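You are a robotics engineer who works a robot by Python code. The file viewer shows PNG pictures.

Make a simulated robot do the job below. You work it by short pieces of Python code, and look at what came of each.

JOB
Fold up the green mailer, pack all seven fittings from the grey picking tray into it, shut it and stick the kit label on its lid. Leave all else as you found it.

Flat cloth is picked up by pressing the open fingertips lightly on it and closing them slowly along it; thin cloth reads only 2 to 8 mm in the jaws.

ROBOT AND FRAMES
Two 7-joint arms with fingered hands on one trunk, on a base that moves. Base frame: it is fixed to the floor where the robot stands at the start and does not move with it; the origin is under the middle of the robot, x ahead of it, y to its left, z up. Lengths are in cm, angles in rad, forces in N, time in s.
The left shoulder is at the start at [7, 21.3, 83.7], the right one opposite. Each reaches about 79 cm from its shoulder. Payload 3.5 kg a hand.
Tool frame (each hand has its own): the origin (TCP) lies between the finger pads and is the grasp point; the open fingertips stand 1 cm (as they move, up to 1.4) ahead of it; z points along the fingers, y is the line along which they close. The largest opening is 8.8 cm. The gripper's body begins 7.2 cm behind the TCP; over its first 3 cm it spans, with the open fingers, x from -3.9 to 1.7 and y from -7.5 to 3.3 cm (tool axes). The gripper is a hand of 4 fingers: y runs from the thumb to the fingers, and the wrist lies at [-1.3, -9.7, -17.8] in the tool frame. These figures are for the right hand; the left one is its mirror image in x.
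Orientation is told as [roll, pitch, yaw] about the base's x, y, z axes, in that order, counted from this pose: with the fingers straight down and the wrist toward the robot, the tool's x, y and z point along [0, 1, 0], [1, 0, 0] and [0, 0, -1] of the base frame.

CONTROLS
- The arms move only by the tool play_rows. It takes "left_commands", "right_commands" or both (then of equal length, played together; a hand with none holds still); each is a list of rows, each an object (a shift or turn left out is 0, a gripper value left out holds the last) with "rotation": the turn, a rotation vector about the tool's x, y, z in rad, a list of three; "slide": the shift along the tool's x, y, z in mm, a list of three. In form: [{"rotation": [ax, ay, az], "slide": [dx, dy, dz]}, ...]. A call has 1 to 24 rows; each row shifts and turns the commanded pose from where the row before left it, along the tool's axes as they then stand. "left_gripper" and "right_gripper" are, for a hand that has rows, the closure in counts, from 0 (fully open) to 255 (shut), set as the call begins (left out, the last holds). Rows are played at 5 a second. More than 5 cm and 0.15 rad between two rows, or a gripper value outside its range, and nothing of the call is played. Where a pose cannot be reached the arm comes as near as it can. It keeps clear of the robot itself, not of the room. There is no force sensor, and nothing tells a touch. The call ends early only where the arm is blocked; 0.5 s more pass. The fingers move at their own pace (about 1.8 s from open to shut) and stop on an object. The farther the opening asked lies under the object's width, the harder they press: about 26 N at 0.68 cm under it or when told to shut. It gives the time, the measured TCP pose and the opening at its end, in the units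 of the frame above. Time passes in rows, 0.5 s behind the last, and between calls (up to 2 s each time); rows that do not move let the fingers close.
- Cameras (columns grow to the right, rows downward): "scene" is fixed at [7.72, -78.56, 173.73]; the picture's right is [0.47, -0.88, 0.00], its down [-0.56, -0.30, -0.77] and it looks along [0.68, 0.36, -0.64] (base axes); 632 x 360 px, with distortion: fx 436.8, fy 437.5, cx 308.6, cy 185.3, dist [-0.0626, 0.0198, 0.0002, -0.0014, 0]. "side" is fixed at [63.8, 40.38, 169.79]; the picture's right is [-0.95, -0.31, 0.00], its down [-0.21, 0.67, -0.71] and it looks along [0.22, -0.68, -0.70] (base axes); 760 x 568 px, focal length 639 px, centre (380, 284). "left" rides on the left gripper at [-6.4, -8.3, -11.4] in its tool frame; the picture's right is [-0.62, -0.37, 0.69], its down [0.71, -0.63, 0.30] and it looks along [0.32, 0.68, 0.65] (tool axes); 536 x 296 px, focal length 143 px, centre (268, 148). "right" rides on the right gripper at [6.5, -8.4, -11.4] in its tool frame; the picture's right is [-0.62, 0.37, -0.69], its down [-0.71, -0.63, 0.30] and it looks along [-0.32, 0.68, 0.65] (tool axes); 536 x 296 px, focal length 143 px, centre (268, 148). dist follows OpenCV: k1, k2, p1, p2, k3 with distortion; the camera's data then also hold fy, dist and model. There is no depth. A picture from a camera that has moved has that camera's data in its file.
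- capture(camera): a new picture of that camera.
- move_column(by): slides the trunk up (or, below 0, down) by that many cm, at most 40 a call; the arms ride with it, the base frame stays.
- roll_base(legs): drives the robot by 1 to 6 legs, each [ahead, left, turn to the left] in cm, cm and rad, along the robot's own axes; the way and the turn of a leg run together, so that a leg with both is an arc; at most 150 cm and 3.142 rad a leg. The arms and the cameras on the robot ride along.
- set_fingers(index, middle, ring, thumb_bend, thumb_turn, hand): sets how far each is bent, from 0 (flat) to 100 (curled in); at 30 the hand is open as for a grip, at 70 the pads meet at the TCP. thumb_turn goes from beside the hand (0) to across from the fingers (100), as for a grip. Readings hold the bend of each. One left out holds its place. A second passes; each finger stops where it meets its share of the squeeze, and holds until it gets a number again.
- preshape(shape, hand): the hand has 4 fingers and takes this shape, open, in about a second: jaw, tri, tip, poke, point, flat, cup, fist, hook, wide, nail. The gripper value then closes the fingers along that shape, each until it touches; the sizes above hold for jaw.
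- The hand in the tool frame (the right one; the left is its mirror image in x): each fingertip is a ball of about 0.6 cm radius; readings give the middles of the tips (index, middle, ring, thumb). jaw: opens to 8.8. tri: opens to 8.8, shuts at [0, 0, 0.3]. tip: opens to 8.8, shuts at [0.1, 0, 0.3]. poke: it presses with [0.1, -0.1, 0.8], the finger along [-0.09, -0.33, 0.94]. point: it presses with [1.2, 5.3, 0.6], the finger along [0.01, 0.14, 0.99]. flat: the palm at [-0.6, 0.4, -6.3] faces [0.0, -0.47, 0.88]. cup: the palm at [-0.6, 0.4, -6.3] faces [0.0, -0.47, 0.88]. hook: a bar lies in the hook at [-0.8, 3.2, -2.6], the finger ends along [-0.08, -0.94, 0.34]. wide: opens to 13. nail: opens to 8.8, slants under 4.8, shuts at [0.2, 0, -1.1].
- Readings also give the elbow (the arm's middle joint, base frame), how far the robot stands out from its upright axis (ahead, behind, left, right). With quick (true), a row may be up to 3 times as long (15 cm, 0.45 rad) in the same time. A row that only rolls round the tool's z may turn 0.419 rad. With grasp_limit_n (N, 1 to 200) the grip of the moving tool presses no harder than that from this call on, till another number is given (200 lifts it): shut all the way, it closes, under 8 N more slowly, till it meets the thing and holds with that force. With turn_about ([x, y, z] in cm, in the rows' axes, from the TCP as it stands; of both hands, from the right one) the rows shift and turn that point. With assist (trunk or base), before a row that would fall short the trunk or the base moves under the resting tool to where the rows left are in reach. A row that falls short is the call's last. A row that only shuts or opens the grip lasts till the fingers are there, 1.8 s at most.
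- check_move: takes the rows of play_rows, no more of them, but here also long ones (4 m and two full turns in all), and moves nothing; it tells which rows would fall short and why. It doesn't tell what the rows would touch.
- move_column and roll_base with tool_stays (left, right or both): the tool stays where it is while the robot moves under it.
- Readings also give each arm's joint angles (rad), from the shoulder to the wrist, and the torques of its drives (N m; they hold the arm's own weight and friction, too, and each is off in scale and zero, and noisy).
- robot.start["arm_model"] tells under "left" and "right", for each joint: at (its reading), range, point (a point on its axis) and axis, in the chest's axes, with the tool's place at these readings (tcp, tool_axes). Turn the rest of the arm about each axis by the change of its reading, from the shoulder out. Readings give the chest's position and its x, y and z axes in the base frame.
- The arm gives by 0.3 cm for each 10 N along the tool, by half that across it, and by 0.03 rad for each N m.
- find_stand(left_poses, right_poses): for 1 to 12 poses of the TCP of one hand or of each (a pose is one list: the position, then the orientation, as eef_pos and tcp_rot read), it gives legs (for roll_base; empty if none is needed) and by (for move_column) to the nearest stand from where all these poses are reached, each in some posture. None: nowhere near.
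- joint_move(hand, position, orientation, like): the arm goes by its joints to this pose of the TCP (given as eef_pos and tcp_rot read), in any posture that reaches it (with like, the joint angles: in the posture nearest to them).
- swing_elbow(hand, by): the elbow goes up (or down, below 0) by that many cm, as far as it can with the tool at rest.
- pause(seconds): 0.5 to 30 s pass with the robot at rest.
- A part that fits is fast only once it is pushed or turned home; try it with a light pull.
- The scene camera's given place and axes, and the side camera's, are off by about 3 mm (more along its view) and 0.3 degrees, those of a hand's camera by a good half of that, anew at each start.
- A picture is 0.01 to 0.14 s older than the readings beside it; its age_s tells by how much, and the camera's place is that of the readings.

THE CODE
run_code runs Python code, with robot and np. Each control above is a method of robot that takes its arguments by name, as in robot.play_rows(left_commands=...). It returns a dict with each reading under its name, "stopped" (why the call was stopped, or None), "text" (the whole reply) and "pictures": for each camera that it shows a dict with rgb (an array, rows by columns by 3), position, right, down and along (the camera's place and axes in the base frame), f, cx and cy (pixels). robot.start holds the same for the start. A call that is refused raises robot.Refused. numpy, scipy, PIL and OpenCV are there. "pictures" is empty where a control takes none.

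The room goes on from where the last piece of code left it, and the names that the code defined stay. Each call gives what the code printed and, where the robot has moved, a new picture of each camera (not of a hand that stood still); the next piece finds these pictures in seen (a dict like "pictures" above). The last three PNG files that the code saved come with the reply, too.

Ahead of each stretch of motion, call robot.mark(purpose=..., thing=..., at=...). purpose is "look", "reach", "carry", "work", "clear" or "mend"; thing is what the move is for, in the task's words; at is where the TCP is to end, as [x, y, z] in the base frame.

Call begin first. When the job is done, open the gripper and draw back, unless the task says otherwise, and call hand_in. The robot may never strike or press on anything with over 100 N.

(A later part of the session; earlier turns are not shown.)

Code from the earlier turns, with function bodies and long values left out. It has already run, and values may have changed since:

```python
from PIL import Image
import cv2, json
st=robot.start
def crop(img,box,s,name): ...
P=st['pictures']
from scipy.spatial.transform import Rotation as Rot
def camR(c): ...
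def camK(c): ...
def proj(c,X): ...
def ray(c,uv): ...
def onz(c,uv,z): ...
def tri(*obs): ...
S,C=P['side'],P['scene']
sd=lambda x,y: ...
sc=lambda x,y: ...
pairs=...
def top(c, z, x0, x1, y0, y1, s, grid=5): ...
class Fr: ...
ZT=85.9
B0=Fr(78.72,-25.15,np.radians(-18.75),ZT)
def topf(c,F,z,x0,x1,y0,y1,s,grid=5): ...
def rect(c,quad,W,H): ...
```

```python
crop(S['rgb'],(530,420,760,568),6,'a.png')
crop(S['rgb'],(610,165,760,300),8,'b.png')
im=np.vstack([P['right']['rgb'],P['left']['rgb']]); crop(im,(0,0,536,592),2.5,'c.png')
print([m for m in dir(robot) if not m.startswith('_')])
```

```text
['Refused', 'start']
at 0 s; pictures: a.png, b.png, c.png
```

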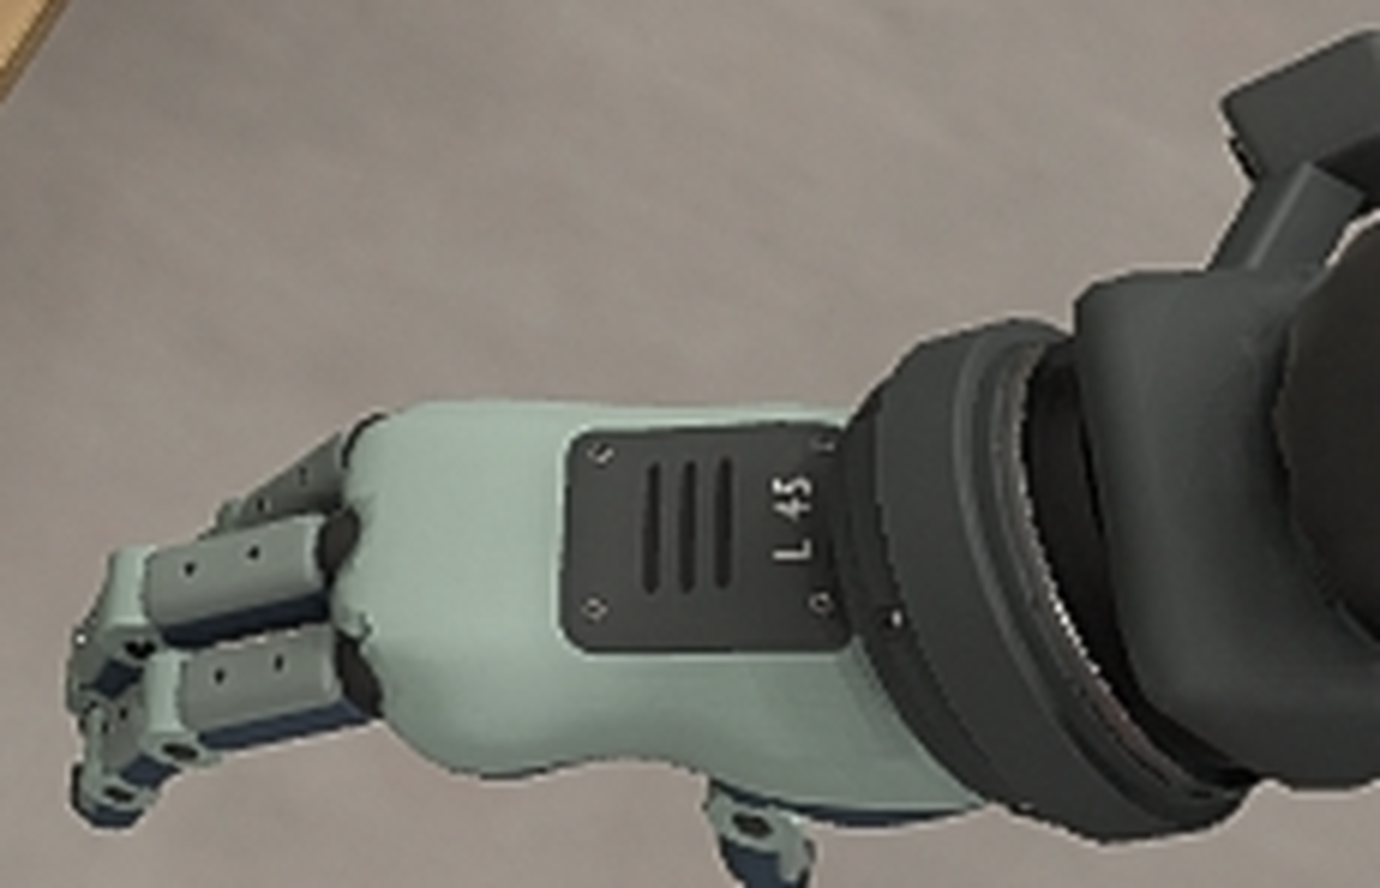

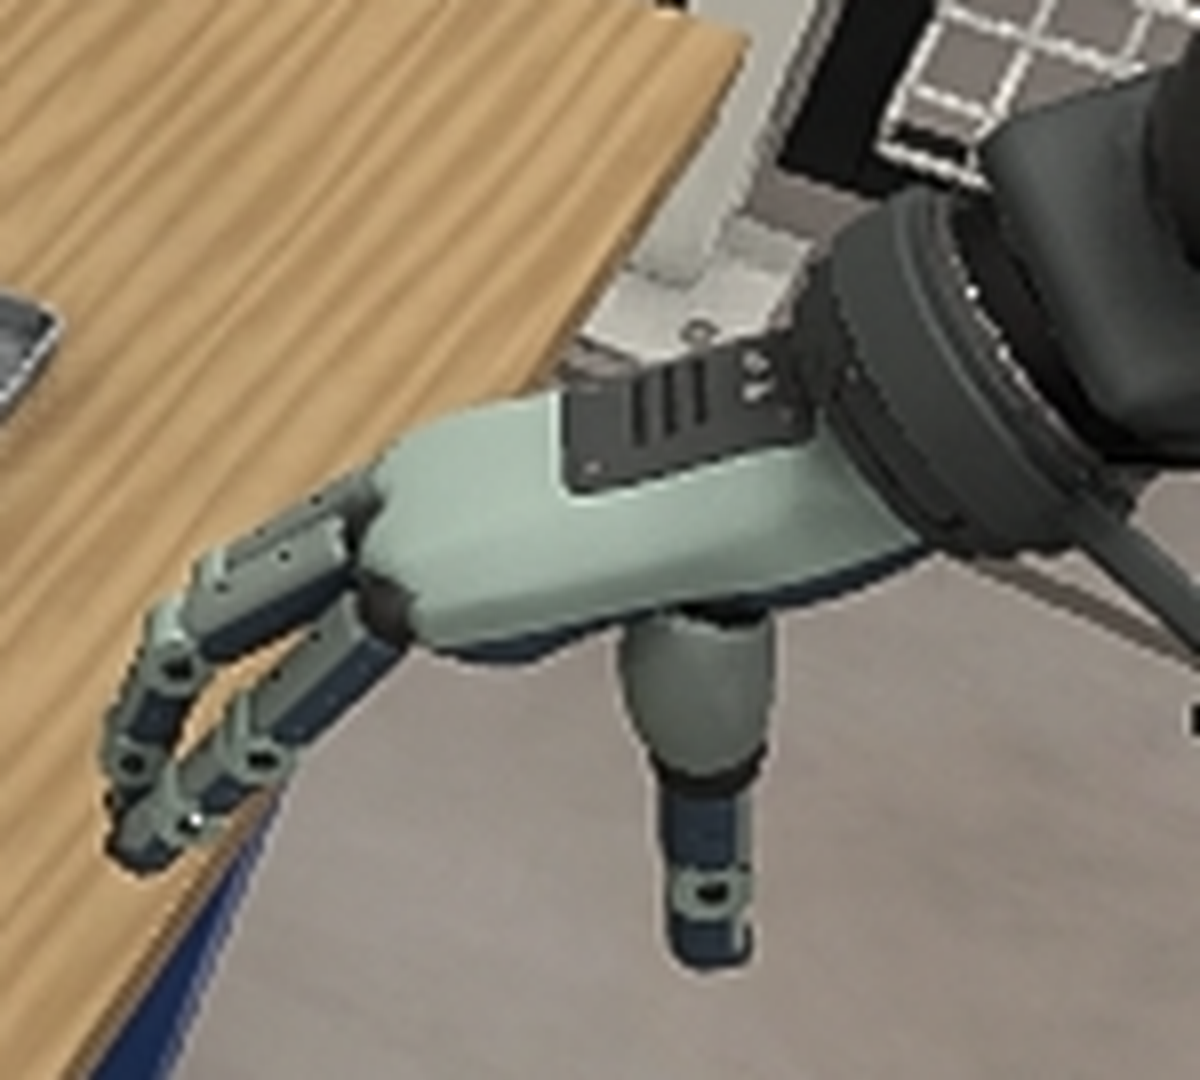

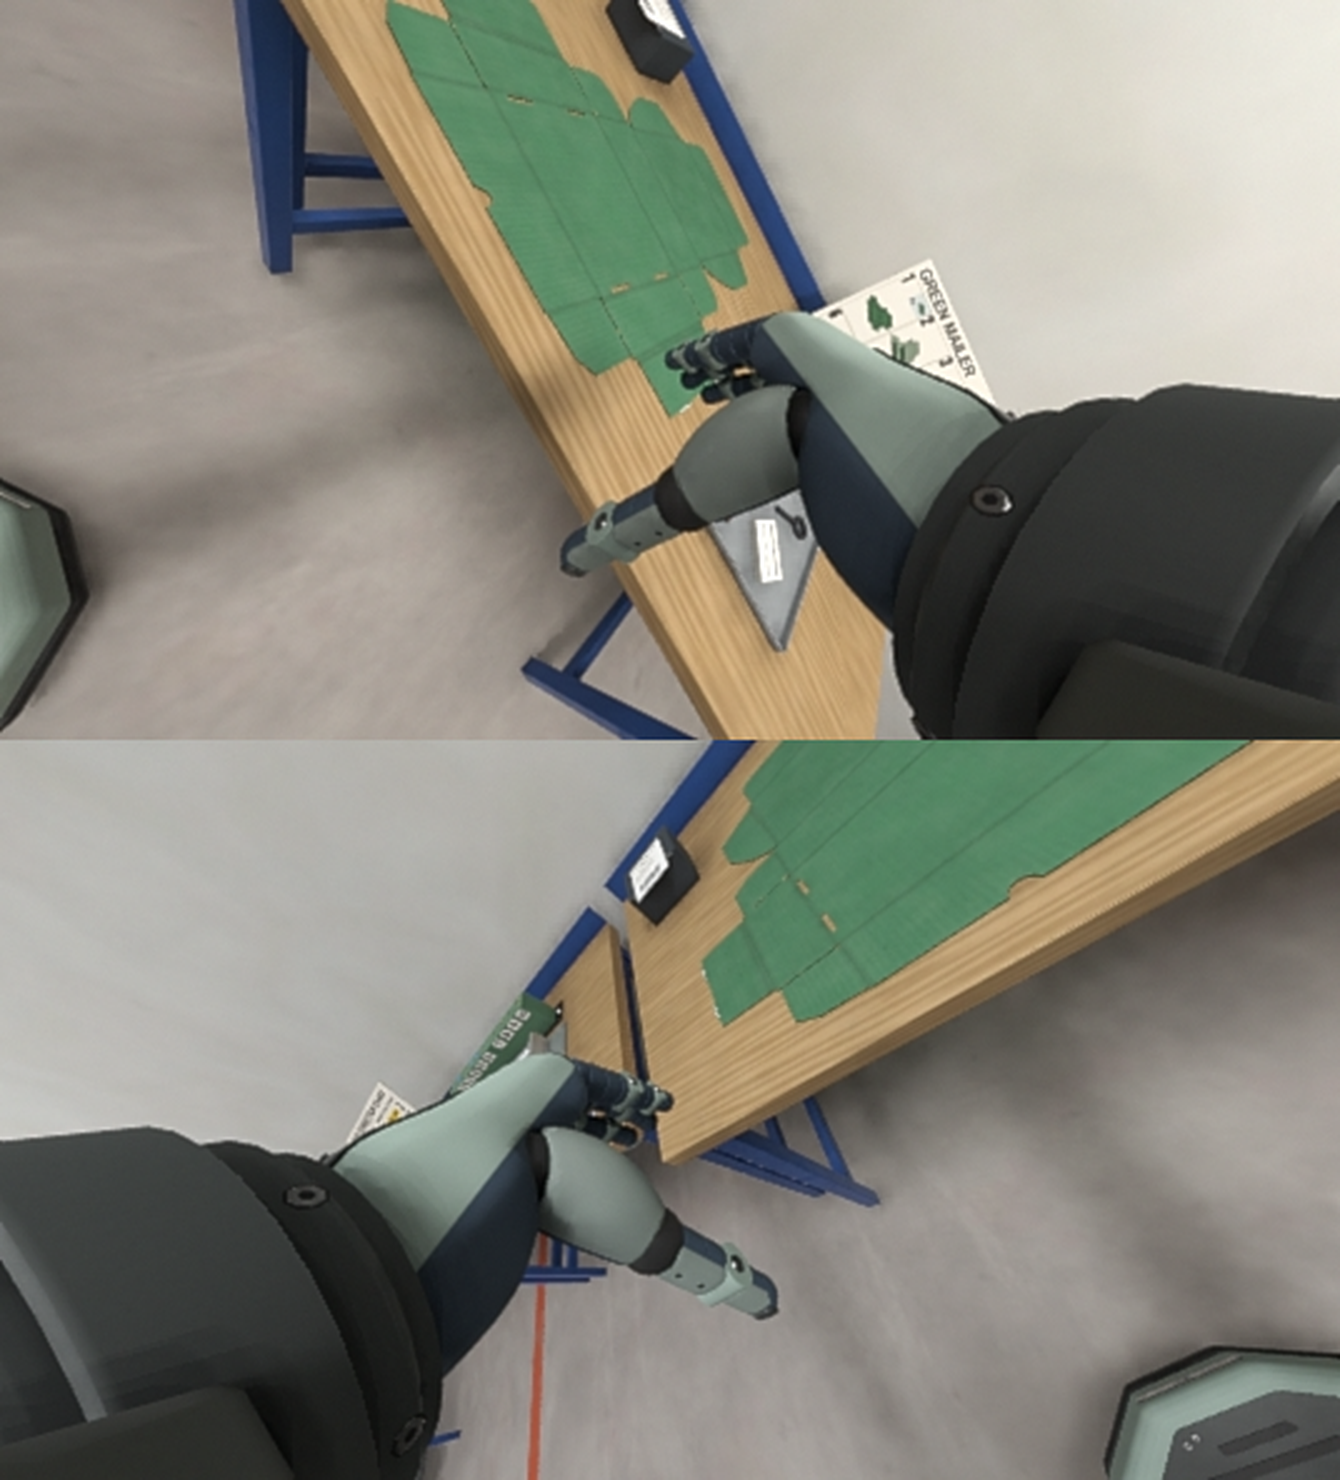

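```python
lib=r'''
import numpy as np, cv2
from scipy.spatial.transform import Rotation as Rot, Slerp
from scipy.optimize import least_squares
R0=np.array([[0,1,0],[1,0,0],[0,0,-1.]]).T
def rpy2R(r): return Rot.from_euler('xyz',r).as_matrix()@R0
def R2rpy(R): return Rot.from_matrix(R@R0.T).as_euler('xyz')
def rv(v): return Rot.from_rotvec(v).as_matrix()
def rod(a,t):
    K=np.array([[0,-a[2],a[1]],[a[2],0,-a[0]],[-a[1],a[0],0]]); return np.eye(3)+np.sin(t)*K+(1-np.cos(t))*K@K
class Arm:
    def __init__(s,m):
        s.q0=np.array(m['at']); s.rng=np.array(m['range']); s.pt=np.array(m['point']); s.ax=np.array(m['axis']); s.ax/=np.linalg.norm(s.ax,axis=1)[:,None]
        s.tcp=np.array(m['tcp']); u,_,vt=np.linalg.svd(np.array(m['tool_axes']).T); s.Rt=u@vt
    def fk(s,q,full=False):
        R=np.eye(3);t=np.zeros(3);pts=[];axs=[]
        for i in range(7):
            pts.append(R@s.pt[i]+t);axs.append(R@s.ax[i])
            Ri=rod(s.ax[i],q[i]-s.q0[i]); t=t+R@(s.pt[i]-Ri@s.pt[i]); R=R@Ri
        p=R@s.tcp+t
        return (p,R@s.Rt,np.array(pts),np.array(axs)) if full else (p,R@s.Rt)
    def ik(s,p,R,q,it=60,marg=.04):
        q=np.array(q,float); lo=s.rng[:,0]+marg; hi=s.rng[:,1]-marg; q=np.clip(q,lo,hi)
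        for k in range(it):
            pp,RR,pts,axs=s.fk(q,True)
            e=np.r_[(p-pp)/25,Rot.from_matrix(R@RR.T).as_rotvec()]
            if np.linalg.norm(e)<1e-3: break
            J=np.vstack([np.cross(axs,pp-pts).T/25,axs.T]); free=np.ones(7,bool)
            for _ in range(3):
                Jf=J*free; dq=Jf.T@np.linalg.solve(Jf@Jf.T+2e-3*np.eye(6),e)
                bad=((q<=lo+1e-6)&(dq<0))|((q>=hi-1e-6)&(dq>0))
                if not bad.any(): break
                free&=~bad
            m=np.abs(dq).max()
            if m>.3: dq*=.3/m
            q=np.clip(q+dq,lo,hi)
        return q,float(np.linalg.norm(e))
'''
open('lib.py','w').write(lib); exec(lib)
ARM={h:Arm(st['arm_model'][h]) for h in('left','right')}
def tcp(r,h): return np.array(r[h+'_eef_pos'],float),rpy2R(r[h+'_tcp_rot'])
p,R=tcp(st,'right')
def ontool(c,uv,p,R,x):
    d=R.T@ray(c,uv); o=R.T@(c['position']-p); return o+d*(x-o[0])/d[0]
g=lambda x,y:(610+x/8,165+y/8)
for n,uv,x in[('iMCP',(385,610),1.6),('iPIP',(262,760),1.5),('iDIP',(192,822),1.2),('itip',(140,845),.55),('mMCP',(355,510),-.5),('mPIP',(180,668),-.2),('mDIP',(133,762),-.2),('tbase',(700,620),.5),('tMCP',(712,785),.3),('tIP',(712,890),.6),('ttip',(708,940),0)]:
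    print(n,ontool(S,g(*uv),p,R,x))
for h in ARM:
    a=ARM[h]; pp,RR,pts,axs=a.fk(a.q0,True); print(h,(pts-pp)@RR, axs[-1]@RR)
print('cams in T',B0.l(S['position']),B0.l(C['position']),'robot',B0.l([0,0,0]))
```

```text
iMCP [ 1.6   2.92 -7.  ]
iPIP [ 1.5   3.92 -3.1 ]
iDIP [ 1.2   4.62 -1.1 ]
itip [0.55 5.22 0.23]
mMCP [-0.5   3.58 -7.45]
mPIP [-0.2   5.5  -3.47]
mDIP [-0.2   5.72 -1.08]
tbase [ 0.5  -2.24 -7.22]
tMCP [ 0.3  -3.64 -3.55]
tIP [ 0.6  -4.33 -1.43]
ttip [ 0.   -4.83  0.24]
left [[  6.14 -43.77  24.35]
 [ 12.88 -43.77  24.34]
 [ 11.29 -41.59  15.91]
 [  6.82 -33.81  -2.92]
 [ -0.01 -16.14 -14.78]
 [  1.26  -9.69 -17.78]
 [  1.27  -6.37 -13.38]] [-0.  -0.6 -0.8]
right [[ 23.38 -37.31  20.69]
 [ 16.63 -37.31  20.68]
 [ 15.15 -35.76  12.1 ]
 [  9.69 -30.17  -7.24]
 [ -4.56 -16.08 -17.12]
 [ -1.25  -9.69 -17.78]
 [ -1.26  -6.37 -13.39]] [-0.   0.6  0.8]
cams in T [-35.19  57.26  83.89] [-50.06 -73.4   87.83] robot [-82.63  -1.49 -85.9 ]
at 0 s; pictures: none, as the robot has not moved
```

```python
D=np.radians
def Rb(yaw=0,pitch=0,roll=0,F=None):
    # tool orientation in frame F: yaw about z; pitch>0 tips the fingers forward (tool z toward tool y); roll about tool y
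    R=Rot.from_euler('z',D(yaw)).as_matrix()@R0@rod([1,0,0],-D(pitch))@rod([0,1,0],D(roll))
    return R if F is None else F.R@R
print(Rb(0,20))
keys={'right':[((-14,-6,1),10),((-3,-6,7),10),((28,-14,1),-10),((37,-4,1),0),((0,-4,29),0),((-10,-18,6),0),((0,-27,1),90),((0,-11,16),90),((0,-11,3),90),((0,-5,1),90),((10,-18,5),0)],
'left':[((2,7,1),-60),((-1,6,1),0),((0,5,1),-90),((0,27,1),-90),((0,11,16),-90),((0,11,3),-90)]}
rng=np.random.default_rng(0)
def best(h,p,R,n=25):
    a=ARM[h];out=[]
    for k in range(n):
        q,e=a.ik(p,R,rng.uniform(a.rng[:,0],a.rng[:,1]) if k else a.q0,40)
        if e<2e-3: out.append((np.minimum(q-a.rng[:,0],a.rng[:,1]-q).min(),q))
    return max(out,key=lambda t:t[0]) if out else (-1,None)
for xs in(-52,-44):
  for zc in(15,27,38):
    s=''
    for h in keys:
        for p,yaw in keys[h]:
            m,q=best(h,np.array(p)-[xs,0,zc],Rb(yaw),14); s+='%5.2f '%m
        s+=' | '
    print(xs,zc,s)
```

```text
[[ 0.    0.94  0.34]
 [ 1.    0.    0.  ]
 [ 0.    0.34 -0.94]]
-52 15  0.07  0.46 -1.00 -1.00  0.18  0.15  0.71  0.23  0.61  0.81  0.63  |  0.83  0.57  0.67  0.70  0.47  0.62  | 
-52 27  0.10  0.12 -1.00 -1.00  0.12  0.08  0.64  0.77  0.53  0.45  0.13  |  0.87  0.39  0.65  0.91  0.65  0.92  | 
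-52 38  0.31  0.58 -1.00 -1.00  0.47  0.24  0.98  0.28  0.56  0.80  0.10  |  0.68  0.31  0.59  1.01  0.95  0.88  | 
-44 15 -1.00  0.24  0.35 -1.00  0.04 -1.00  0.34  0.45  0.48  0.59  0.06  |  0.49  0.27  0.60  0.55  0.27  0.49  | 
-44 27 -1.00  0.18  0.38 -1.00  0.16 -1.00  0.66  0.44  0.62  0.66  0.60  |  0.53  0.30  0.66  0.73  0.66  0.65  | 
-44 38  0.13  0.30  0.21 -1.00  0.40 -1.00  0.81  0.60  0.80  0.83  0.72  |  0.70  0.39  0.83  0.86  0.60  0.79  |
at 0 s; pictures: none, as the robot has not moved
```

```python
def swiv(h,q):
    p,R,pts,_=ARM[h].fk(q,True); s,e,w=pts[1],pts[3],pts[5]
    n=(w-s)/np.linalg.norm(w-s); dn=np.array([0,0,-1.]); dn-=n*(n@dn); dn/=np.linalg.norm(dn)
    out=np.cross(n,dn)*(1 if h=='left' else -1); v=e-s
    return np.degrees(np.arctan2(v@out,v@dn))   # 0 elbow down, 90 out, 180 up
def fam(h,p,R,n=60):
    a=ARM[h];o={1:[],-1:[]}
    for k in range(n):
        q,e=a.ik(p,R,rng.uniform(a.rng[:,0],a.rng[:,1]),40)
        if e<2e-3: o[1 if q[5]>0 else -1].append((swiv(h,q)+90)%360-90)
    return ' '.join('%s[%4d..%4d]'%('+' if k>0 else '-',min(v),max(v)) if v else '%s[   none   ]'%('+' if k>0 else '-') for k,v in o.items())
print(swiv('left',ARM['left'].q0),swiv('right',ARM['right'].q0))
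for h in keys:
    for p,yaw in keys[h]:
        print(h[0],p,yaw,'\t',' | '.join(fam(h,np.array(p)-[xs,0,zc],Rb(yaw),40) for xs,zc in[(-54,24),(-54,40),(-44,40)]))
```

```text
-164.4531813127723 169.6603642677546
r (-14, -6, 1) 10 	 +[  17.. 187] -[   none   ] | +[  14.. 175] -[   none   ] | +[ -22.. 156] -[   none   ]
r (-3, -6, 7) 10 	 +[ 106.. 192] -[   none   ] | +[  69.. 185] -[   none   ] | +[  37.. 179] -[   none   ]
r (28, -14, 1) -10 	 +[   none   ] -[   none   ] | +[   none   ] -[   none   ] | +[   none   ] -[   none   ]
r (37, -4, 1) 0 	 +[   none   ] -[   none   ] | +[   none   ] -[   none   ] | +[   none   ] -[   none   ]
r (0, -4, 29) 0 	 +[   none   ] -[ 137.. 200] | +[ 119.. 130] -[ 141.. 193] | +[ 128.. 133] -[ 144.. 184]
r (-10, -18, 6) 0 	 +[ 110.. 200] -[   none   ] | +[  23.. 199] -[   none   ] | +[   none   ] -[   none   ]
r (0, -27, 1) 90 	 +[   none   ] -[ 122.. 167] | +[ -35.. -30] -[ 110.. 150] | +[   none   ] -[  86.. 197]
r (0, -11, 16) 90 	 +[   none   ] -[ 111.. 173] | +[   none   ] -[  90.. 195] | +[   none   ] -[  77.. 205]
r (0, -11, 3) 90 	 +[   none   ] -[ 108.. 192] | +[ -34..  85] -[  93.. 184] | +[  65.. 205] -[  78.. 194]
r (0, -5, 1) 90 	 +[   none   ] -[  92.. 191] | +[ -33.. -10] -[  93.. 180] | +[  69..  69] -[  99.. 182]
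r (10, -18, 5) 0 	 +[  78.. 126] -[ 149.. 202] | +[  70.. 209] -[   none   ] | +[  64.. 203] -[   none   ]
l (2, 7, 1) -60 	 +[  70..  82] -[ 103.. 194] | +[  54.. 193] -[ 135.. 165] | +[  65.. 192] -[   none   ]
l (-1, 6, 1) 0 	 +[  21.. 188] -[   none   ] | +[  16.. 181] -[   none   ] | +[  31.. 174] -[   none   ]
l (0, 5, 1) -90 	 +[   none   ] -[  93.. 186] | +[ -11.. -11] -[ 125.. 179] | +[  78.. 194] -[ 104.. 189]
l (0, 27, 1) -90 	 +[   none   ] -[ 128.. 167] | +[ -35..  87] -[  46.. 151] | +[   none   ] -[  86.. 200]
l (0, 11, 16) -90 	 +[   none   ] -[ 111.. 173] | +[   none   ] -[ 109.. 190] | +[   none   ] -[  85.. 206]
l (0, 11, 3) -90 	 +[   none   ] -[  92.. 183] | +[ -26..  84] -[  91.. 188] | +[ 205.. 206] -[  80.. 179]
at 0 s; pictures: none, as the robot has not moved
```

```python
LAST=dict(st); CMD={}
def upd(r):
    LAST.update({k:v for k,v in r.items() if k not in('pictures',)}); return r
def sync(h=None):
    for k in([h] if h else['left','right']): CMD[k]=tcp(LAST,k)
def show(F=None):
    F=F or B0
    for h in('left','right'):
        p,R=tcp(LAST,h); e=''
        if h in CMD: e=' err %s %s'%(F.R.T@(p-CMD[h][0]),np.round(np.degrees(F.R.T@Rot.from_matrix(R@CMD[h][1].T).as_rotvec()),1))
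        print(h[0],F.l(p),'rpy',np.round(np.degrees(R2rpy(F.R.T@R)),1),'w',LAST[h+'_grip_width'],e,'q',np.array(LAST[h+'_joint angles']))
    x,y,th=LAST['robot x, y, heading']; print(' base',B0.l([x,y,ZT])[:2],round(np.degrees(th-B0.th),1),'chest',round(LAST['chest position'][2]-ZT,1),'stopped',LAST['stopped'],'t',LAST['clock'])
def leg_to(xT,yT,thT=0):
    x,y,th=LAST['robot x, y, heading']; g=B0.w([xT,yT,0])[:2]-[x,y]; d=B0.th+D(thT)-th
    g=np.array([[np.cos(th),np.sin(th)],[-np.sin(th),np.cos(th)]])@g
    V=np.eye(2) if abs(d)<1e-4 else np.array([[np.sin(d),np.cos(d)-1],[1-np.cos(d),np.sin(d)]])/d
    a=np.linalg.solve(V,g); return [float(a[0]),float(a[1]),float(d)]
robot.mark(purpose='reach',thing='green mailer',at=B0.w([-1,8.4,22]).tolist())
r=upd(robot.move_column(by=32,tool_stays='both')); print(r['text'])
if not r['stopped']:
    r=upd(robot.roll_base(legs=[leg_to(-52,0)])); print(r['text'])
sync(); show()
```

```text
clock: 5.2
left_eef_pos: [51.13, 8.33, 107.87]
left_tcp_rot: [0.0, 0.004, -0.001]
left_grip_width: 8.78
left_shape: jaw
left_bend: [30.0, 30.0, 30.0, 30.0, 97.0]
left_fingertips: [[-0.44, 4.97, 0.21], [0.92, 4.96, 0.28], [2.27, 4.98, 0.02], [-0.01, -5.02, 0.13]]
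left_joint angles: [2.733, 0.098, 0.599, 1.951, 0.572, -0.201, 0.12]
left_joint torques: [10.44, 1.95, 1.8, -4.56, 0.06, 0.29, -0.08]
left_elbow: [20.8, 22.36, 141.45]
right_eef_pos: [44.48, -38.13, 104.11]
right_tcp_rot: [0.002, 0.003, 0.001]
right_grip_width: 8.79
right_shape: jaw
right_bend: [30.0, 30.0, 30.0, 30.0, 97.0]
right_fingertips: [[0.54, 4.93, 0.21], [-0.87, 5.01, 0.32], [-2.26, 5.0, -0.01], [0.0, -5.0, 0.1]]
right_joint angles: [2.491, -0.136, -1.089, 2.087, -1.058, -0.03, -0.321]
right_joint torques: [10.75, -2.74, -3.61, -3.73, -0.45, 0.32, 0.1]
right_elbow: [26.04, -19.37, 138.23]
trunk travel left (down, up): [-72.0, 12.0]
robot x, y, heading: [0.12, 0.06, 0.003]
stands out: [57.4, 26.5, 29.1, 43.8]
chest position: [0.3, -0.02, 115.41]
chest axes: [[1.0, 0.0, -0.0029], [0.0, 1.0, 0.0007], [0.0029, -0.0007, 1.0]]
clock: 8.0
left_eef_pos: [80.24, -16.37, 107.9]
left_tcp_rot: [-0.001, 0.003, -0.317]
left_grip_width: 8.78
left_shape: jaw
left_bend: [30.0, 30.0, 30.0, 30.0, 97.0]
left_fingertips: [[-0.44, 4.97, 0.21], [0.92, 4.96, 0.28], [2.27, 4.98, 0.02], [-0.01, -5.02, 0.13]]
left_joint angles: [2.733, 0.098, 0.6, 1.951, 0.572, -0.202, 0.12]
left_joint torques: [10.44, 2.09, 2.14, -4.02, 0.13, 0.4, 0.01]
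left_elbow: [55.73, 6.3, 141.7]
right_eef_pos: [59.74, -58.39, 104.14]
right_tcp_rot: [0.002, 0.004, -0.318]
right_grip_width: 8.79
right_shape: jaw
right_bend: [30.0, 30.0, 30.0, 30.0, 97.0]
right_fingertips: [[0.54, 4.93, 0.21], [-0.87, 5.01, 0.32], [-2.26, 5.0, -0.01], [0.0, -5.0, 0.1]]
right_joint angles: [2.492, -0.138, -1.089, 2.086, -1.058, -0.031, -0.319]
right_joint torques: [11.15, -1.71, -3.91, -3.63, -0.48, 0.36, 0.0]
right_elbow: [47.64, -35.59, 138.25]
trunk travel left (down, up): [-71.8, 12.2]
robot x, y, heading: [28.83, -8.04, -0.315]
stands out: [57.5, 26.5, 29.1, 43.8]
chest position: [29.59, -8.52, 115.43]
chest axes: [[0.9498, -0.3128, -0.004], [0.3128, 0.9498, 0.0009], [0.0035, -0.0021, 1.0]]
l [-1.38  8.8  22.  ] rpy [-0.1  0.2  0.6] w 8.78  err [0. 0. 0.] [0. 0. 0.] q [ 2.73  0.1   0.6   1.95  0.57 -0.2   0.12]
r [ -7.29 -37.58  18.24] rpy [0.1 0.2 0.5] w 8.79  err [0. 0. 0.] [0. 0. 0.] q [ 2.49 -0.14 -1.09  2.09 -1.06 -0.03 -0.32]
 base [-52.74   0.17] 0.7 chest 29.5 stopped None t 8.0
at 8 s; pictures: scene, right, left, side
```

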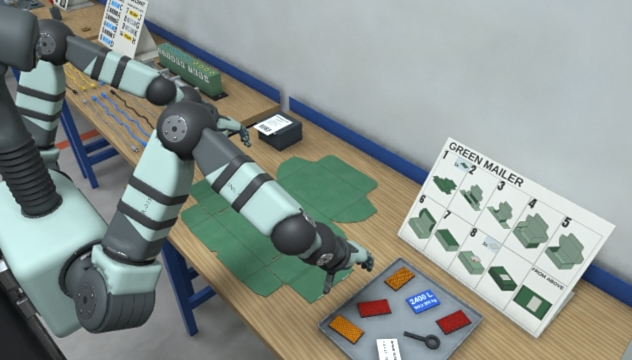

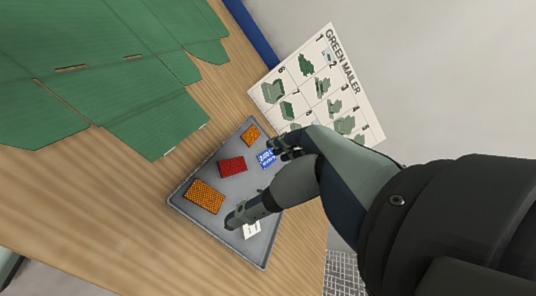

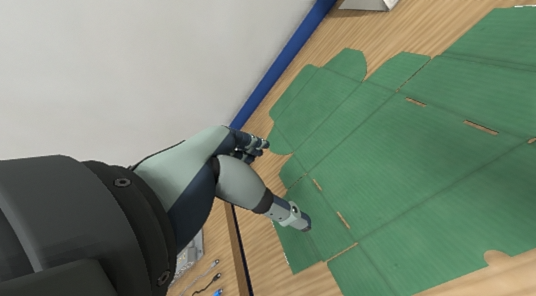

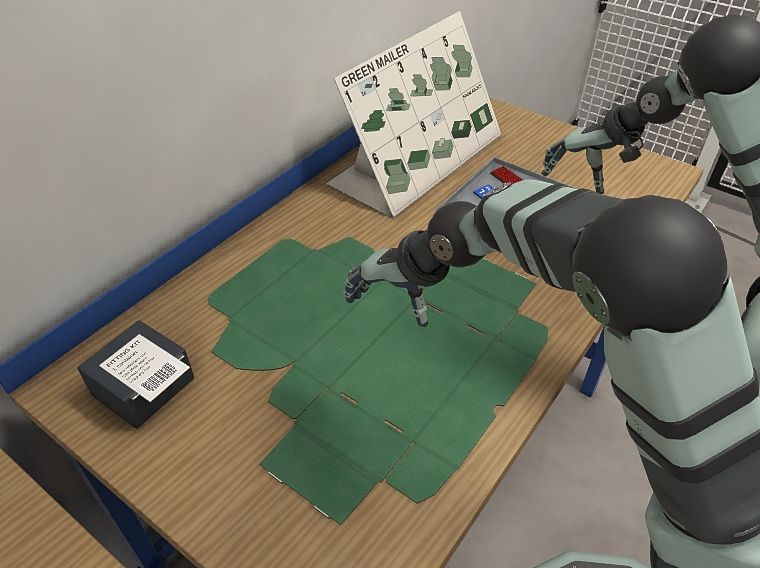

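```python
lib2=r'''
def ease(n,a=.3):
    t=(np.arange(n)+.5)/n; v=np.minimum(1,np.minimum(t,1-t)/a+.12); s=np.cumsum(v); return s/s[-1]
def dense(start,wps,blend=0):
    ps=[start[0]];Rs=[start[1]]
    for p,R in wps:
        p=np.array(p,float);p0,Ra=ps[-1],Rs[-1]; w=Rot.from_matrix(Ra.T@R).as_rotvec()
        n=max(1,int(max(np.linalg.norm(p-p0)/.1,np.linalg.norm(w)/.004)))
        for k in range(1,n+1): ps.append(p0+(p-p0)*k/n); Rs.append(Ra@rv(w*k/n))
    ps=np.array(ps)
    if blend and len(ps)>4:
        m=min(int(blend/.1),len(ps)-1); e=np.vstack([2*ps[0]-ps[m:0:-1],ps,2*ps[-1]-ps[-2:-m-2:-1]]); k=np.ones(2*m+1)/(2*m+1)
        ps=np.c_[[np.convolve(e[:,i],k,'valid') for i in range(3)]].T
    return ps,Rs
def cost(ps,Rs,v,w):
    dp=np.linalg.norm(np.diff(ps,axis=0),axis=1); Rr=Rot.from_matrix(np.array(Rs)); dr=(Rr[:-1].inv()*Rr[1:]).magnitude()
    return np.r_[0,np.cumsum(np.maximum(dp/v,dr/w)+1e-9)]
def sample(ps,Rs,c,fr):
    out=[]
    for f in fr:
        u=np.interp(f*c[-1],c,np.arange(len(c))); i=min(int(u),len(c)-2); t=u-i
        out.append((ps[i]*(1-t)+ps[i+1]*t,Rs[i]@rv(t*Rot.from_matrix(Rs[i].T@Rs[i+1]).as_rotvec())))
    return out
def torows(start,poses):
    p,R=start;rows=[]
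    for p2,R2 in poses:
        rows.append({'rotation':[float(x) for x in Rot.from_matrix(R.T@R2).as_rotvec()],'slide':[float(x) for x in R.T@(p2-p)*10]}); p,R=p2,R2
    return rows
def plan(L=None,R=None,v=4.,w=.135,blend=0,nmin=1,a=.25):
    d={h:dense(CMD[h],x,blend) for h,x in(('left',L),('right',R)) if x}
    cs={h:cost(*d[h],v,w) for h in d}; T=max(c[-1] for c in cs.values()); n=max(nmin,int(np.ceil(T)))
    while np.diff(np.r_[0,ease(n,a)]).max()*T>1.0001: n+=1
    return {h:sample(*d[h],cs[h],ease(n,a)) for h in d}
def check(ps):
    n=len(next(iter(ps.values()))); idx=sorted(set(np.linspace(0,n-1,min(n,24)).round().astype(int)))
    r=robot.check_move(**{h+'_commands':torows(CMD[h],[ps[h][i] for i in idx]) for h in ps}); return r['text']
def play(ps,gl=None,gr=None,hold=0,**kw):
    ps={h:list(x)+[x[-1]]*hold for h,x in ps.items()}
    n=len(next(iter(ps.values()))); k=int(np.ceil(n/24)); m=int(np.ceil(n/k))
    for i in range(0,n,m):
        a=dict(kw)
        for h in ps: a[h+'_commands']=torows(CMD[h],ps[h][i:i+m])
        if gl is not None: a['left_gripper']=int(gl)
        if gr is not None: a['right_gripper']=int(gr)
        r=upd(robot.play_rows(**a))
        for h in ps: CMD[h]=ps[h][i:i+m][-1]
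        if r['stopped']: print('STOPPED',r['stopped']); show(); sync(); raise RuntimeError(r['text'][:400])
    return r
def go(L=None,R=None,gl=None,gr=None,v=4.,w=.135,blend=0,hold=0,nmin=1,a=.25,**kw):
    return play(plan(L,R,v,w,blend,nmin,a),gl,gr,hold,**kw)
def PO(p,yaw=0,pitch=0,roll=0,F=None):
    F=F or BX; return F.w(p),Rb(yaw,pitch,roll,F)
def PT(p,tip,yaw=0,pitch=0,roll=0,F=None):
    # pose that puts the tool point 'tip' at p
    F=F or BX; R=Rb(yaw,pitch,roll,F); return F.w(p)-R@np.array(tip,float),R
def tips(h,F=None):
    F=F or BX; p,R=tcp(LAST,h); return F.l(p+np.array(LAST[h+'_fingertips'])@R.T)
def mark(purpose,thing,pose): robot.mark(purpose=purpose,thing=thing,at=[round(float(x),1) for x in pose[0]])
# ---- box model (flat coordinates, hinge tree)
def mir(P): return [(x,-y) for x,y in P]
ear=[(8.45,12.58),(8.45,20.0),(8.8,20.33),(14.2,20.33),(15.45,17.7),(15.8,12.58)]
dust=[(16.2,11.75),(16.6,13.3),(17.5,14.8),(19.5,16.7),(22.9,18.68),(28.9,18.68),(31.3,11.75)]
PAN={'base':(None,None,None,[(-8.2,-12.78),(-8.2,12.78),(8.2,12.78),(8.2,-12.78)]),
'F':('base',(-8.2,0),(0,1),[(-8.2,-12.58),(-16.03,-12.58),(-16.03,-1.1),(-15,-.4),(-15,.4),(-16.03,1.1),(-16.03,12.58),(-8.2,12.58)]),
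'B':('base',(8.2,0),(0,-1),[(8.2,-12.58),(16.05,-12.58),(16.05,12.58),(8.2,12.58)]),
'lid':('B',(16.05,0),(0,-1),[(16.05,-11.75),(32,-11.75),(32,11.75),(16.05,11.75)]),
'tuck':('lid',(32,0),(0,-1),[(32,-11.3),(37.3,-11.3),(38.6,-10.7),(39.2,-9.4),(39.2,9.4),(38.6,10.7),(37.3,11.3),(32,11.3)])}
for nm,sg in(('L',1),('R',-1)):
    m=(lambda P:list(P)) if sg>0 else mir
    PAN['eF'+nm]=('F',(0,12.58*sg),(sg,0),m([(-x,y) for x,y in ear]))
    PAN['eB'+nm]=('B',(0,12.58*sg),(sg,0),m(ear))
    PAN['d'+nm]=('lid',(0,11.75*sg),(sg,0),m(dust))
    PAN['o'+nm]=('base',(0,12.78*sg),(sg,0),m([(-8.3,12.78),(-8.3,20.75),(8.3,20.75),(8.3,12.78)]))
    PAN['s'+nm]=('o'+nm,(0,20.75*sg),(sg,0),m([(-7.9,20.75),(-7.9,21.4),(7.9,21.4),(7.9,20.75)]))
    PAN['i'+nm]=('s'+nm,(0,21.4*sg),(sg,0),m([(-7.9,21.4),(-7.6,29.03),(7.6,29.03),(7.9,21.4)]))
def boxT(A):
    T={'base':(np.eye(3),np.array([0,0,.1]))}
    for k,(par,o,ax,_) in PAN.items():
        if par is None: continue
        R,t=T[par]; Ri=rod([ax[0],ax[1],0],np.radians(A.get(k,0))); o=np.array([o[0],o[1],0.])
        T[k]=(R@Ri,t+R@(o-Ri@o))
    return T
def bpt(A,k,xy,n=0):
    R,t=boxT(A)[k]; return R@np.array([xy[0],xy[1],n])+t
def polys(A):
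    T=boxT(A); return {k:np.c_[np.array(PAN[k][3]),np.zeros(len(PAN[k][3]))]@T[k][0].T+T[k][1] for k in PAN}
def overlay(c,A,F=None,s=2,box=None,extra=(),only=None):
    F=F or BX; im=c['rgb']; H,W=im.shape[:2]; box=box or (0,0,W,H)
    im=np.array(Image.fromarray(im).crop(box).resize((int((box[2]-box[0])*s),int((box[3]-box[1])*s)),Image.LANCZOS))
    def px(X):
        X=np.atleast_2d(X); Y=(X-c['position'])@camR(c).T; return (proj(c,X)-box[:2])*s,(Y[:,2]>1)&(np.hypot(Y[:,0],Y[:,1])<3*Y[:,2])
    if A is not None:
      for k,Pp in polys(A).items():
        if only and k not in only: continue
        Pw=F.w(Pp)
        for a,b in zip(Pw,np.roll(Pw,-1,0)):
            n=max(2,int(np.linalg.norm(b-a)/.5)); u,ok=px(a+np.outer(np.linspace(0,1,n),b-a))
            for q in u[ok]: cv2.circle(im,(int(q[0]),int(q[1])),1 if s>2.5 else 0,(255,0,255),-1)
    for X in extra:
        u,ok=px(F.w(X))
        if ok[0]: cv2.circle(im,(int(u[0,0]),int(u[0,1])),3,(255,40,0),1)
    return im
def cap(n): return robot.capture(camera=n)['pictures'][n]
def save(im,n='a.png'): Image.fromarray(im).save(n)
'''
open('lib2.py','w').write(lib2); exec(lib2)
BX=Fr(*B0.w([0,.07,0])[:2],B0.th,ZT); A={}
save(np.vstack([overlay(seen[h],A,s=2.6,extra=tips(h)) for h in('left','right')]))
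```

```text
at 8 s; pictures: a.png
```

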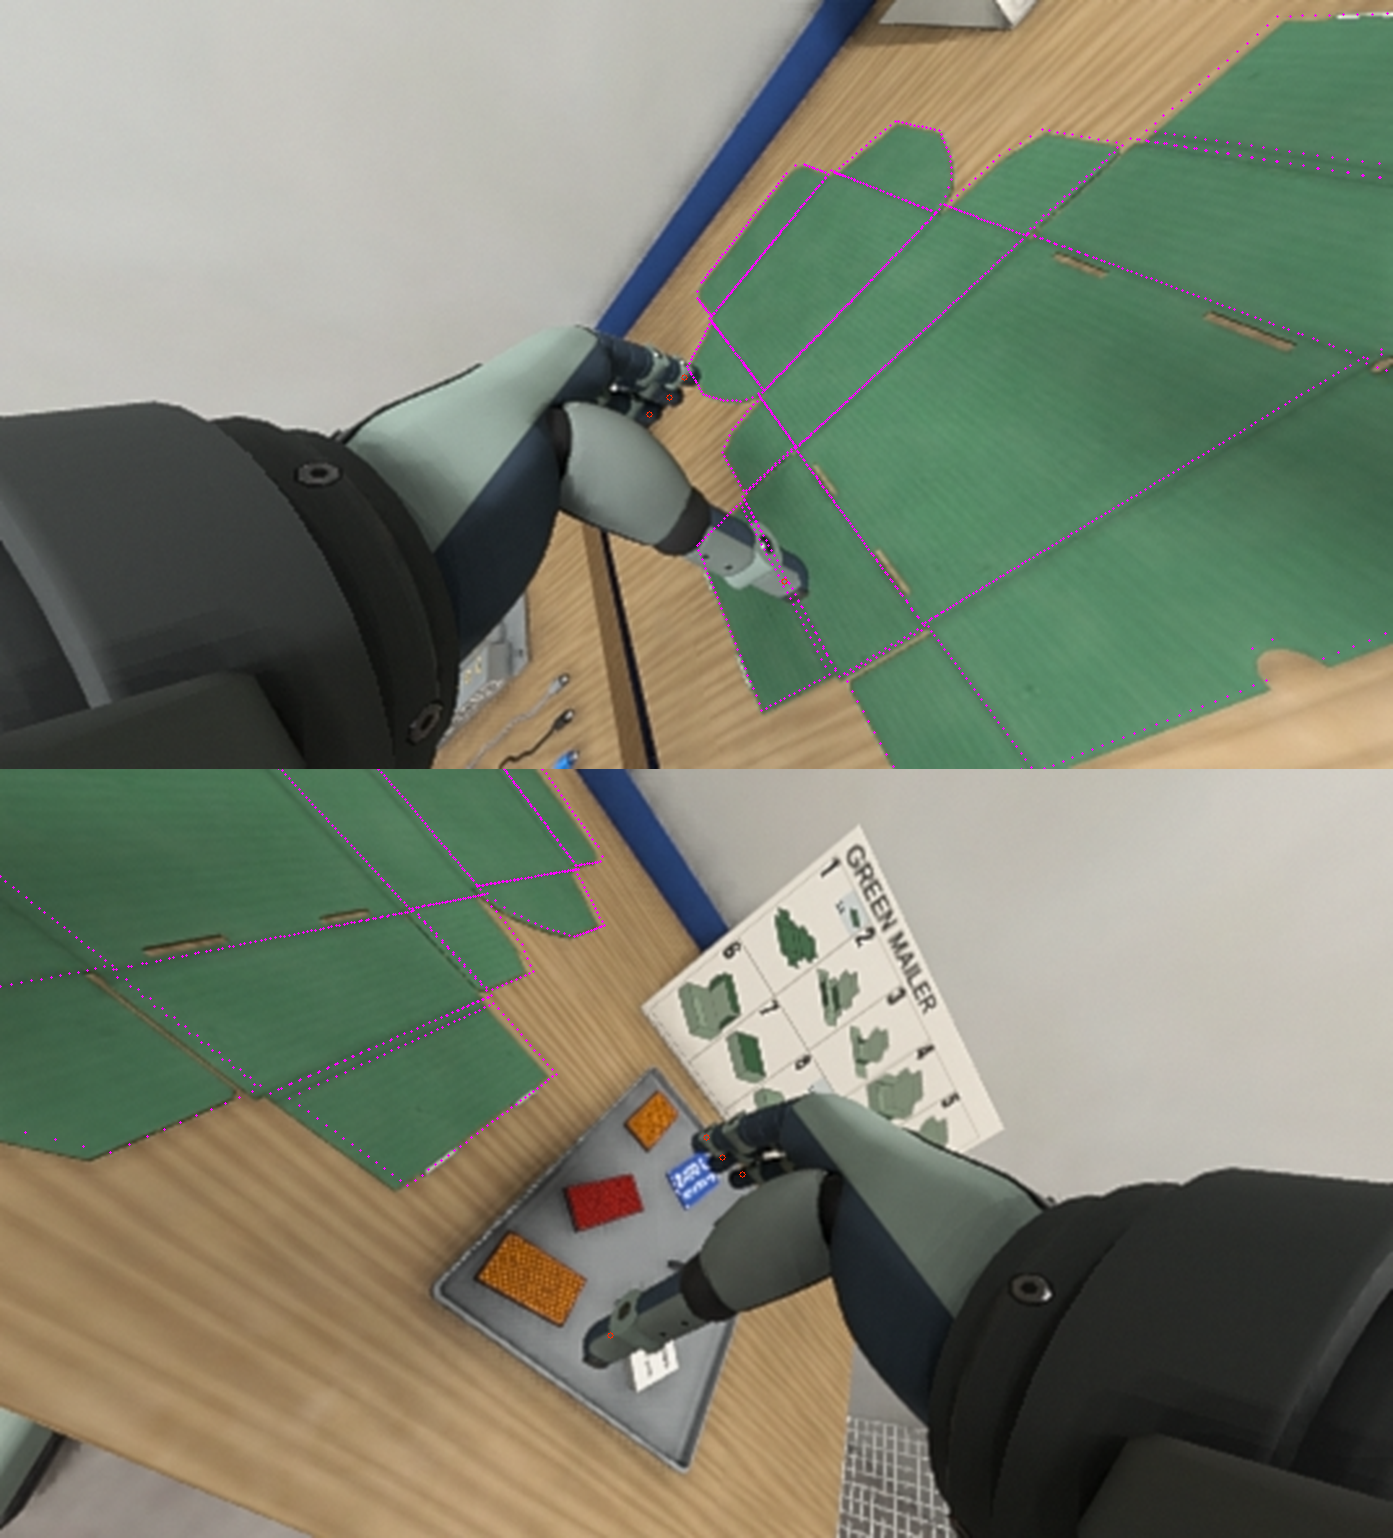

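```python
Lh=PO((1,6,2.2),-45); Rh=PO((-15.2,-7,3),0,6)
ps=plan(L=[Lh],R=[PO((-14,-14,8),0,4),Rh],blend=4)
print(len(ps['left']),check(ps))
mark('reach','green mailer front wall',Rh)
r=upd(robot.preshape(shape='nail',hand='right')); print(r['right_fingertips'],r['right_bend'])
r=play(ps,gr=140); show(); print(r['right_fingertips'],r['right_bend']); print(tips('right'),tips('left')); print(r['left_joint torques'],r['right_joint torques'])
```

```text
11 right hand would fall short: row 6, 7, 8, 9, 10, 11 (row 6: joint 4 at its end (1 is at the shoulder); short by 3.8 cm and 0.017 rad; another posture of the arm reaches the last pose; with assist the robot looks for a place from which the rows are in reach)
left fingertips at the last pose, as now bent (base frame): [[83.2, -24.2, 87.9], [84.5, -23.7, 87.8], [85.7, -23.1, 88.1], [79.3, -15.1, 88.0]]
right fingertips at the last pose, as now bent (base frame): [[66.6, -27.9, 89.3], [66.3, -29.2, 89.3], [65.8, -30.5, 89.6], [57.2, -25.2, 88.4]]
[[0.05, 4.83, 0.22], [-0.61, -0.27, -3.76], [-2.06, -0.62, -4.19], [0.0, -5.0, 0.1]] [31.0, 92.0, 92.0, 33.0, 97.0]
l [-0.47  7.58 13.3 ] rpy [  0.   -0.1 -19.7] w 8.78  err [-1.47  1.51 11.1 ] [-0.1 -0.1 25.3] q [ 2.5   0.16  0.51  1.97  0.33  0.04 -0.25]
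r [-11.3  -24.68  13.05] rpy [ 0.2 -2.   0.4] w 4.02  err [  3.9  -17.75  10.05] [0.2 4.  0.4] q [ 2.69 -0.33 -0.6   2.51 -0.71  0.32 -0.26]
 base [-52.73   0.17] 0.7 chest 29.5 stopped None t 11.3
[[0.08, 2.61, -1.05], [-0.7, -0.23, -3.91], [-2.18, -0.6, -4.62], [0.1, -2.55, -1.19]] [60.0, 93.0, 95.0, 39.0, 100.0]
[[ -8.73 -24.66  14.19]
 [-11.66 -25.47  16.95]
 [-12.04 -26.95  17.64]
 [-13.89 -24.67  14.15]] [[ 4.06  5.42 13.1 ]
 [ 4.51  6.71 13.03]
 [ 4.98  7.97 13.29]
 [-5.2   9.19 13.16]]
[12.04, 1.52, 2.51, -3.49, -0.28, 0.34, -0.04] [8.95, 0.66, -2.73, -2.52, -0.35, 0.36, 0.0]
at 11 s; pictures: scene, right, left, side
```

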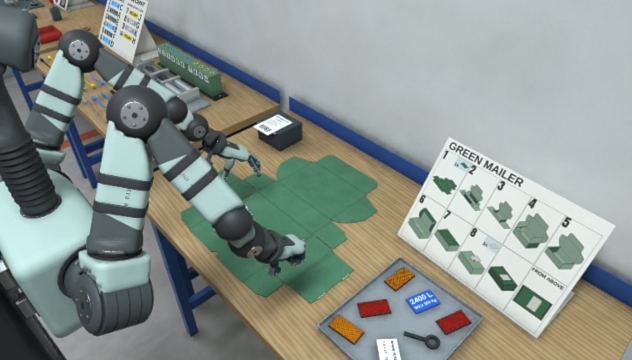

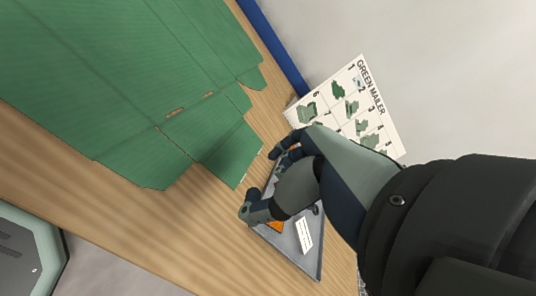

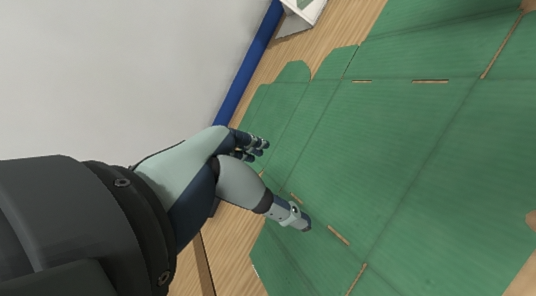

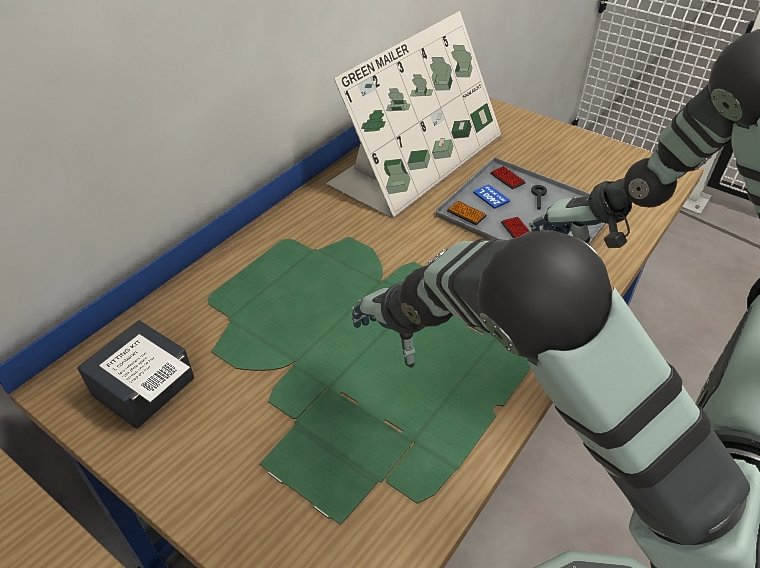

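```python
print(r['text'][:330]); print(r['text'][-300:])
lib3=r'''
def chest(): return np.array(LAST['chest position'],float),np.array(LAST['chest axes'],float).T
def sw(h,pose,dz=0,dx=0,dy=0):
    c,Rc=chest(); s=c+Rc@(ARM[h].pt[1]+[dx,dy,dz]); w=pose[0]+pose[1]@np.array([1.26*(1 if h=='left' else -1),-9.69,-17.78]); return np.linalg.norm(w-s)
def swr(ps,**k): return {h:(round(min(sw(h,x,**k) for x in ps[h]),1),round(max(sw(h,x,**k) for x in ps[h]),1)) for h in ps}
def okay(ps):
    t=check(ps); l=[x for x in t.split('\n') if 'fingertips at the last' not in x]
    return ('fall short' not in t),' / '.join(l)
def play(ps,gl=None,gr=None,hold=0,force=False,**kw):
    if not force:
        ok,t=okay(ps)
        if not ok: raise RuntimeError('NOT PLAYED: '+t+str(swr(ps)))
    ps={h:list(x)+[x[-1]]*hold for h,x in ps.items()}
    n=len(next(iter(ps.values()))); k=int(np.ceil(n/24)); m=int(np.ceil(n/k))
    for i in range(0,n,m):
        a=dict(kw)
        for h in ps: a[h+'_commands']=torows(CMD[h],ps[h][i:i+m])
        if gl is not None: a['left_gripper']=int(gl)
        if gr is not None: a['right_gripper']=int(gr)
        r=upd(robot.play_rows(**a))
        for h in ps: CMD[h]=ps[h][i:i+m][-1]
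        ex=[x for x in r['text'].split('\n') if not x.startswith(('left_','right_','clock','trunk tr','robot x','stands out','chest'))]
        if ex: print('TEXT',ex)
        if r['stopped'] or any(np.linalg.norm(tcp(r,h)[0]-CMD[h][0])>2 for h in ps): print('STOPPED',r['stopped']); show(); sync(); raise RuntimeError('stopped')
    return r
'''
open('lib3.py','w').write(lib3); exec(lib3)
sync()
ps=plan(L=[Lh],R=[PO((-14.5,-12,5),0,5),Rh],blend=3)
for dz in(0,6,9,12): print(dz,swr(ps,dz=dz))
crop(seen['right']['rgb'],(200,100,360,250),6,'a.png')
```

```text
clock: 11.3
left_eef_pos: [80.71, -17.82, 99.2]
left_tcp_rot: [0.0, -0.002, -0.671]
left_grip_width: 8.78
left_shape: jaw
left_bend: [30.0, 30.0, 30.0, 30.0, 97.0]
left_fingertips: [[-0.44, 4.97, 0.21], [0.92, 4.96, 0.28], [2.27, 4.98, 0.02], [-0.01, -5.02, 0.13]]
left_joint angles: [2.501, 0.159, 0.511, 1.967, 0.325, 0.04, -0.2
low a turn about the tool's z of: [0.0, -3.142]
trunk travel left (down, up): [-71.8, 12.2]
robot x, y, heading: [28.84, -8.04, -0.315]
stands out: [58.6, 26.5, 30.9, 31.4]
chest position: [29.3, -8.63, 115.43]
chest axes: [[0.9498, -0.3128, -0.0027], [0.3128, 0.9498, 0.0001], [0.0025, -0.001, 1.0]]
0 {'left': (np.float64(37.6), np.float64(42.3)), 'right': (np.float64(21.7), np.float64(24.7))}
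6 {'left': (np.float64(38.0), np.float64(44.0)), 'right': (np.float64(23.5), np.float64(27.7))}
9 {'left': (np.float64(38.5), np.float64(45.2)), 'right': (np.float64(24.7), np.float64(29.5))}
12 {'left': (np.float64(39.2), np.float64(46.5)), 'right': (np.float64(26.1), np.float64(31.5))}
at 11 s; pictures: a.png
```

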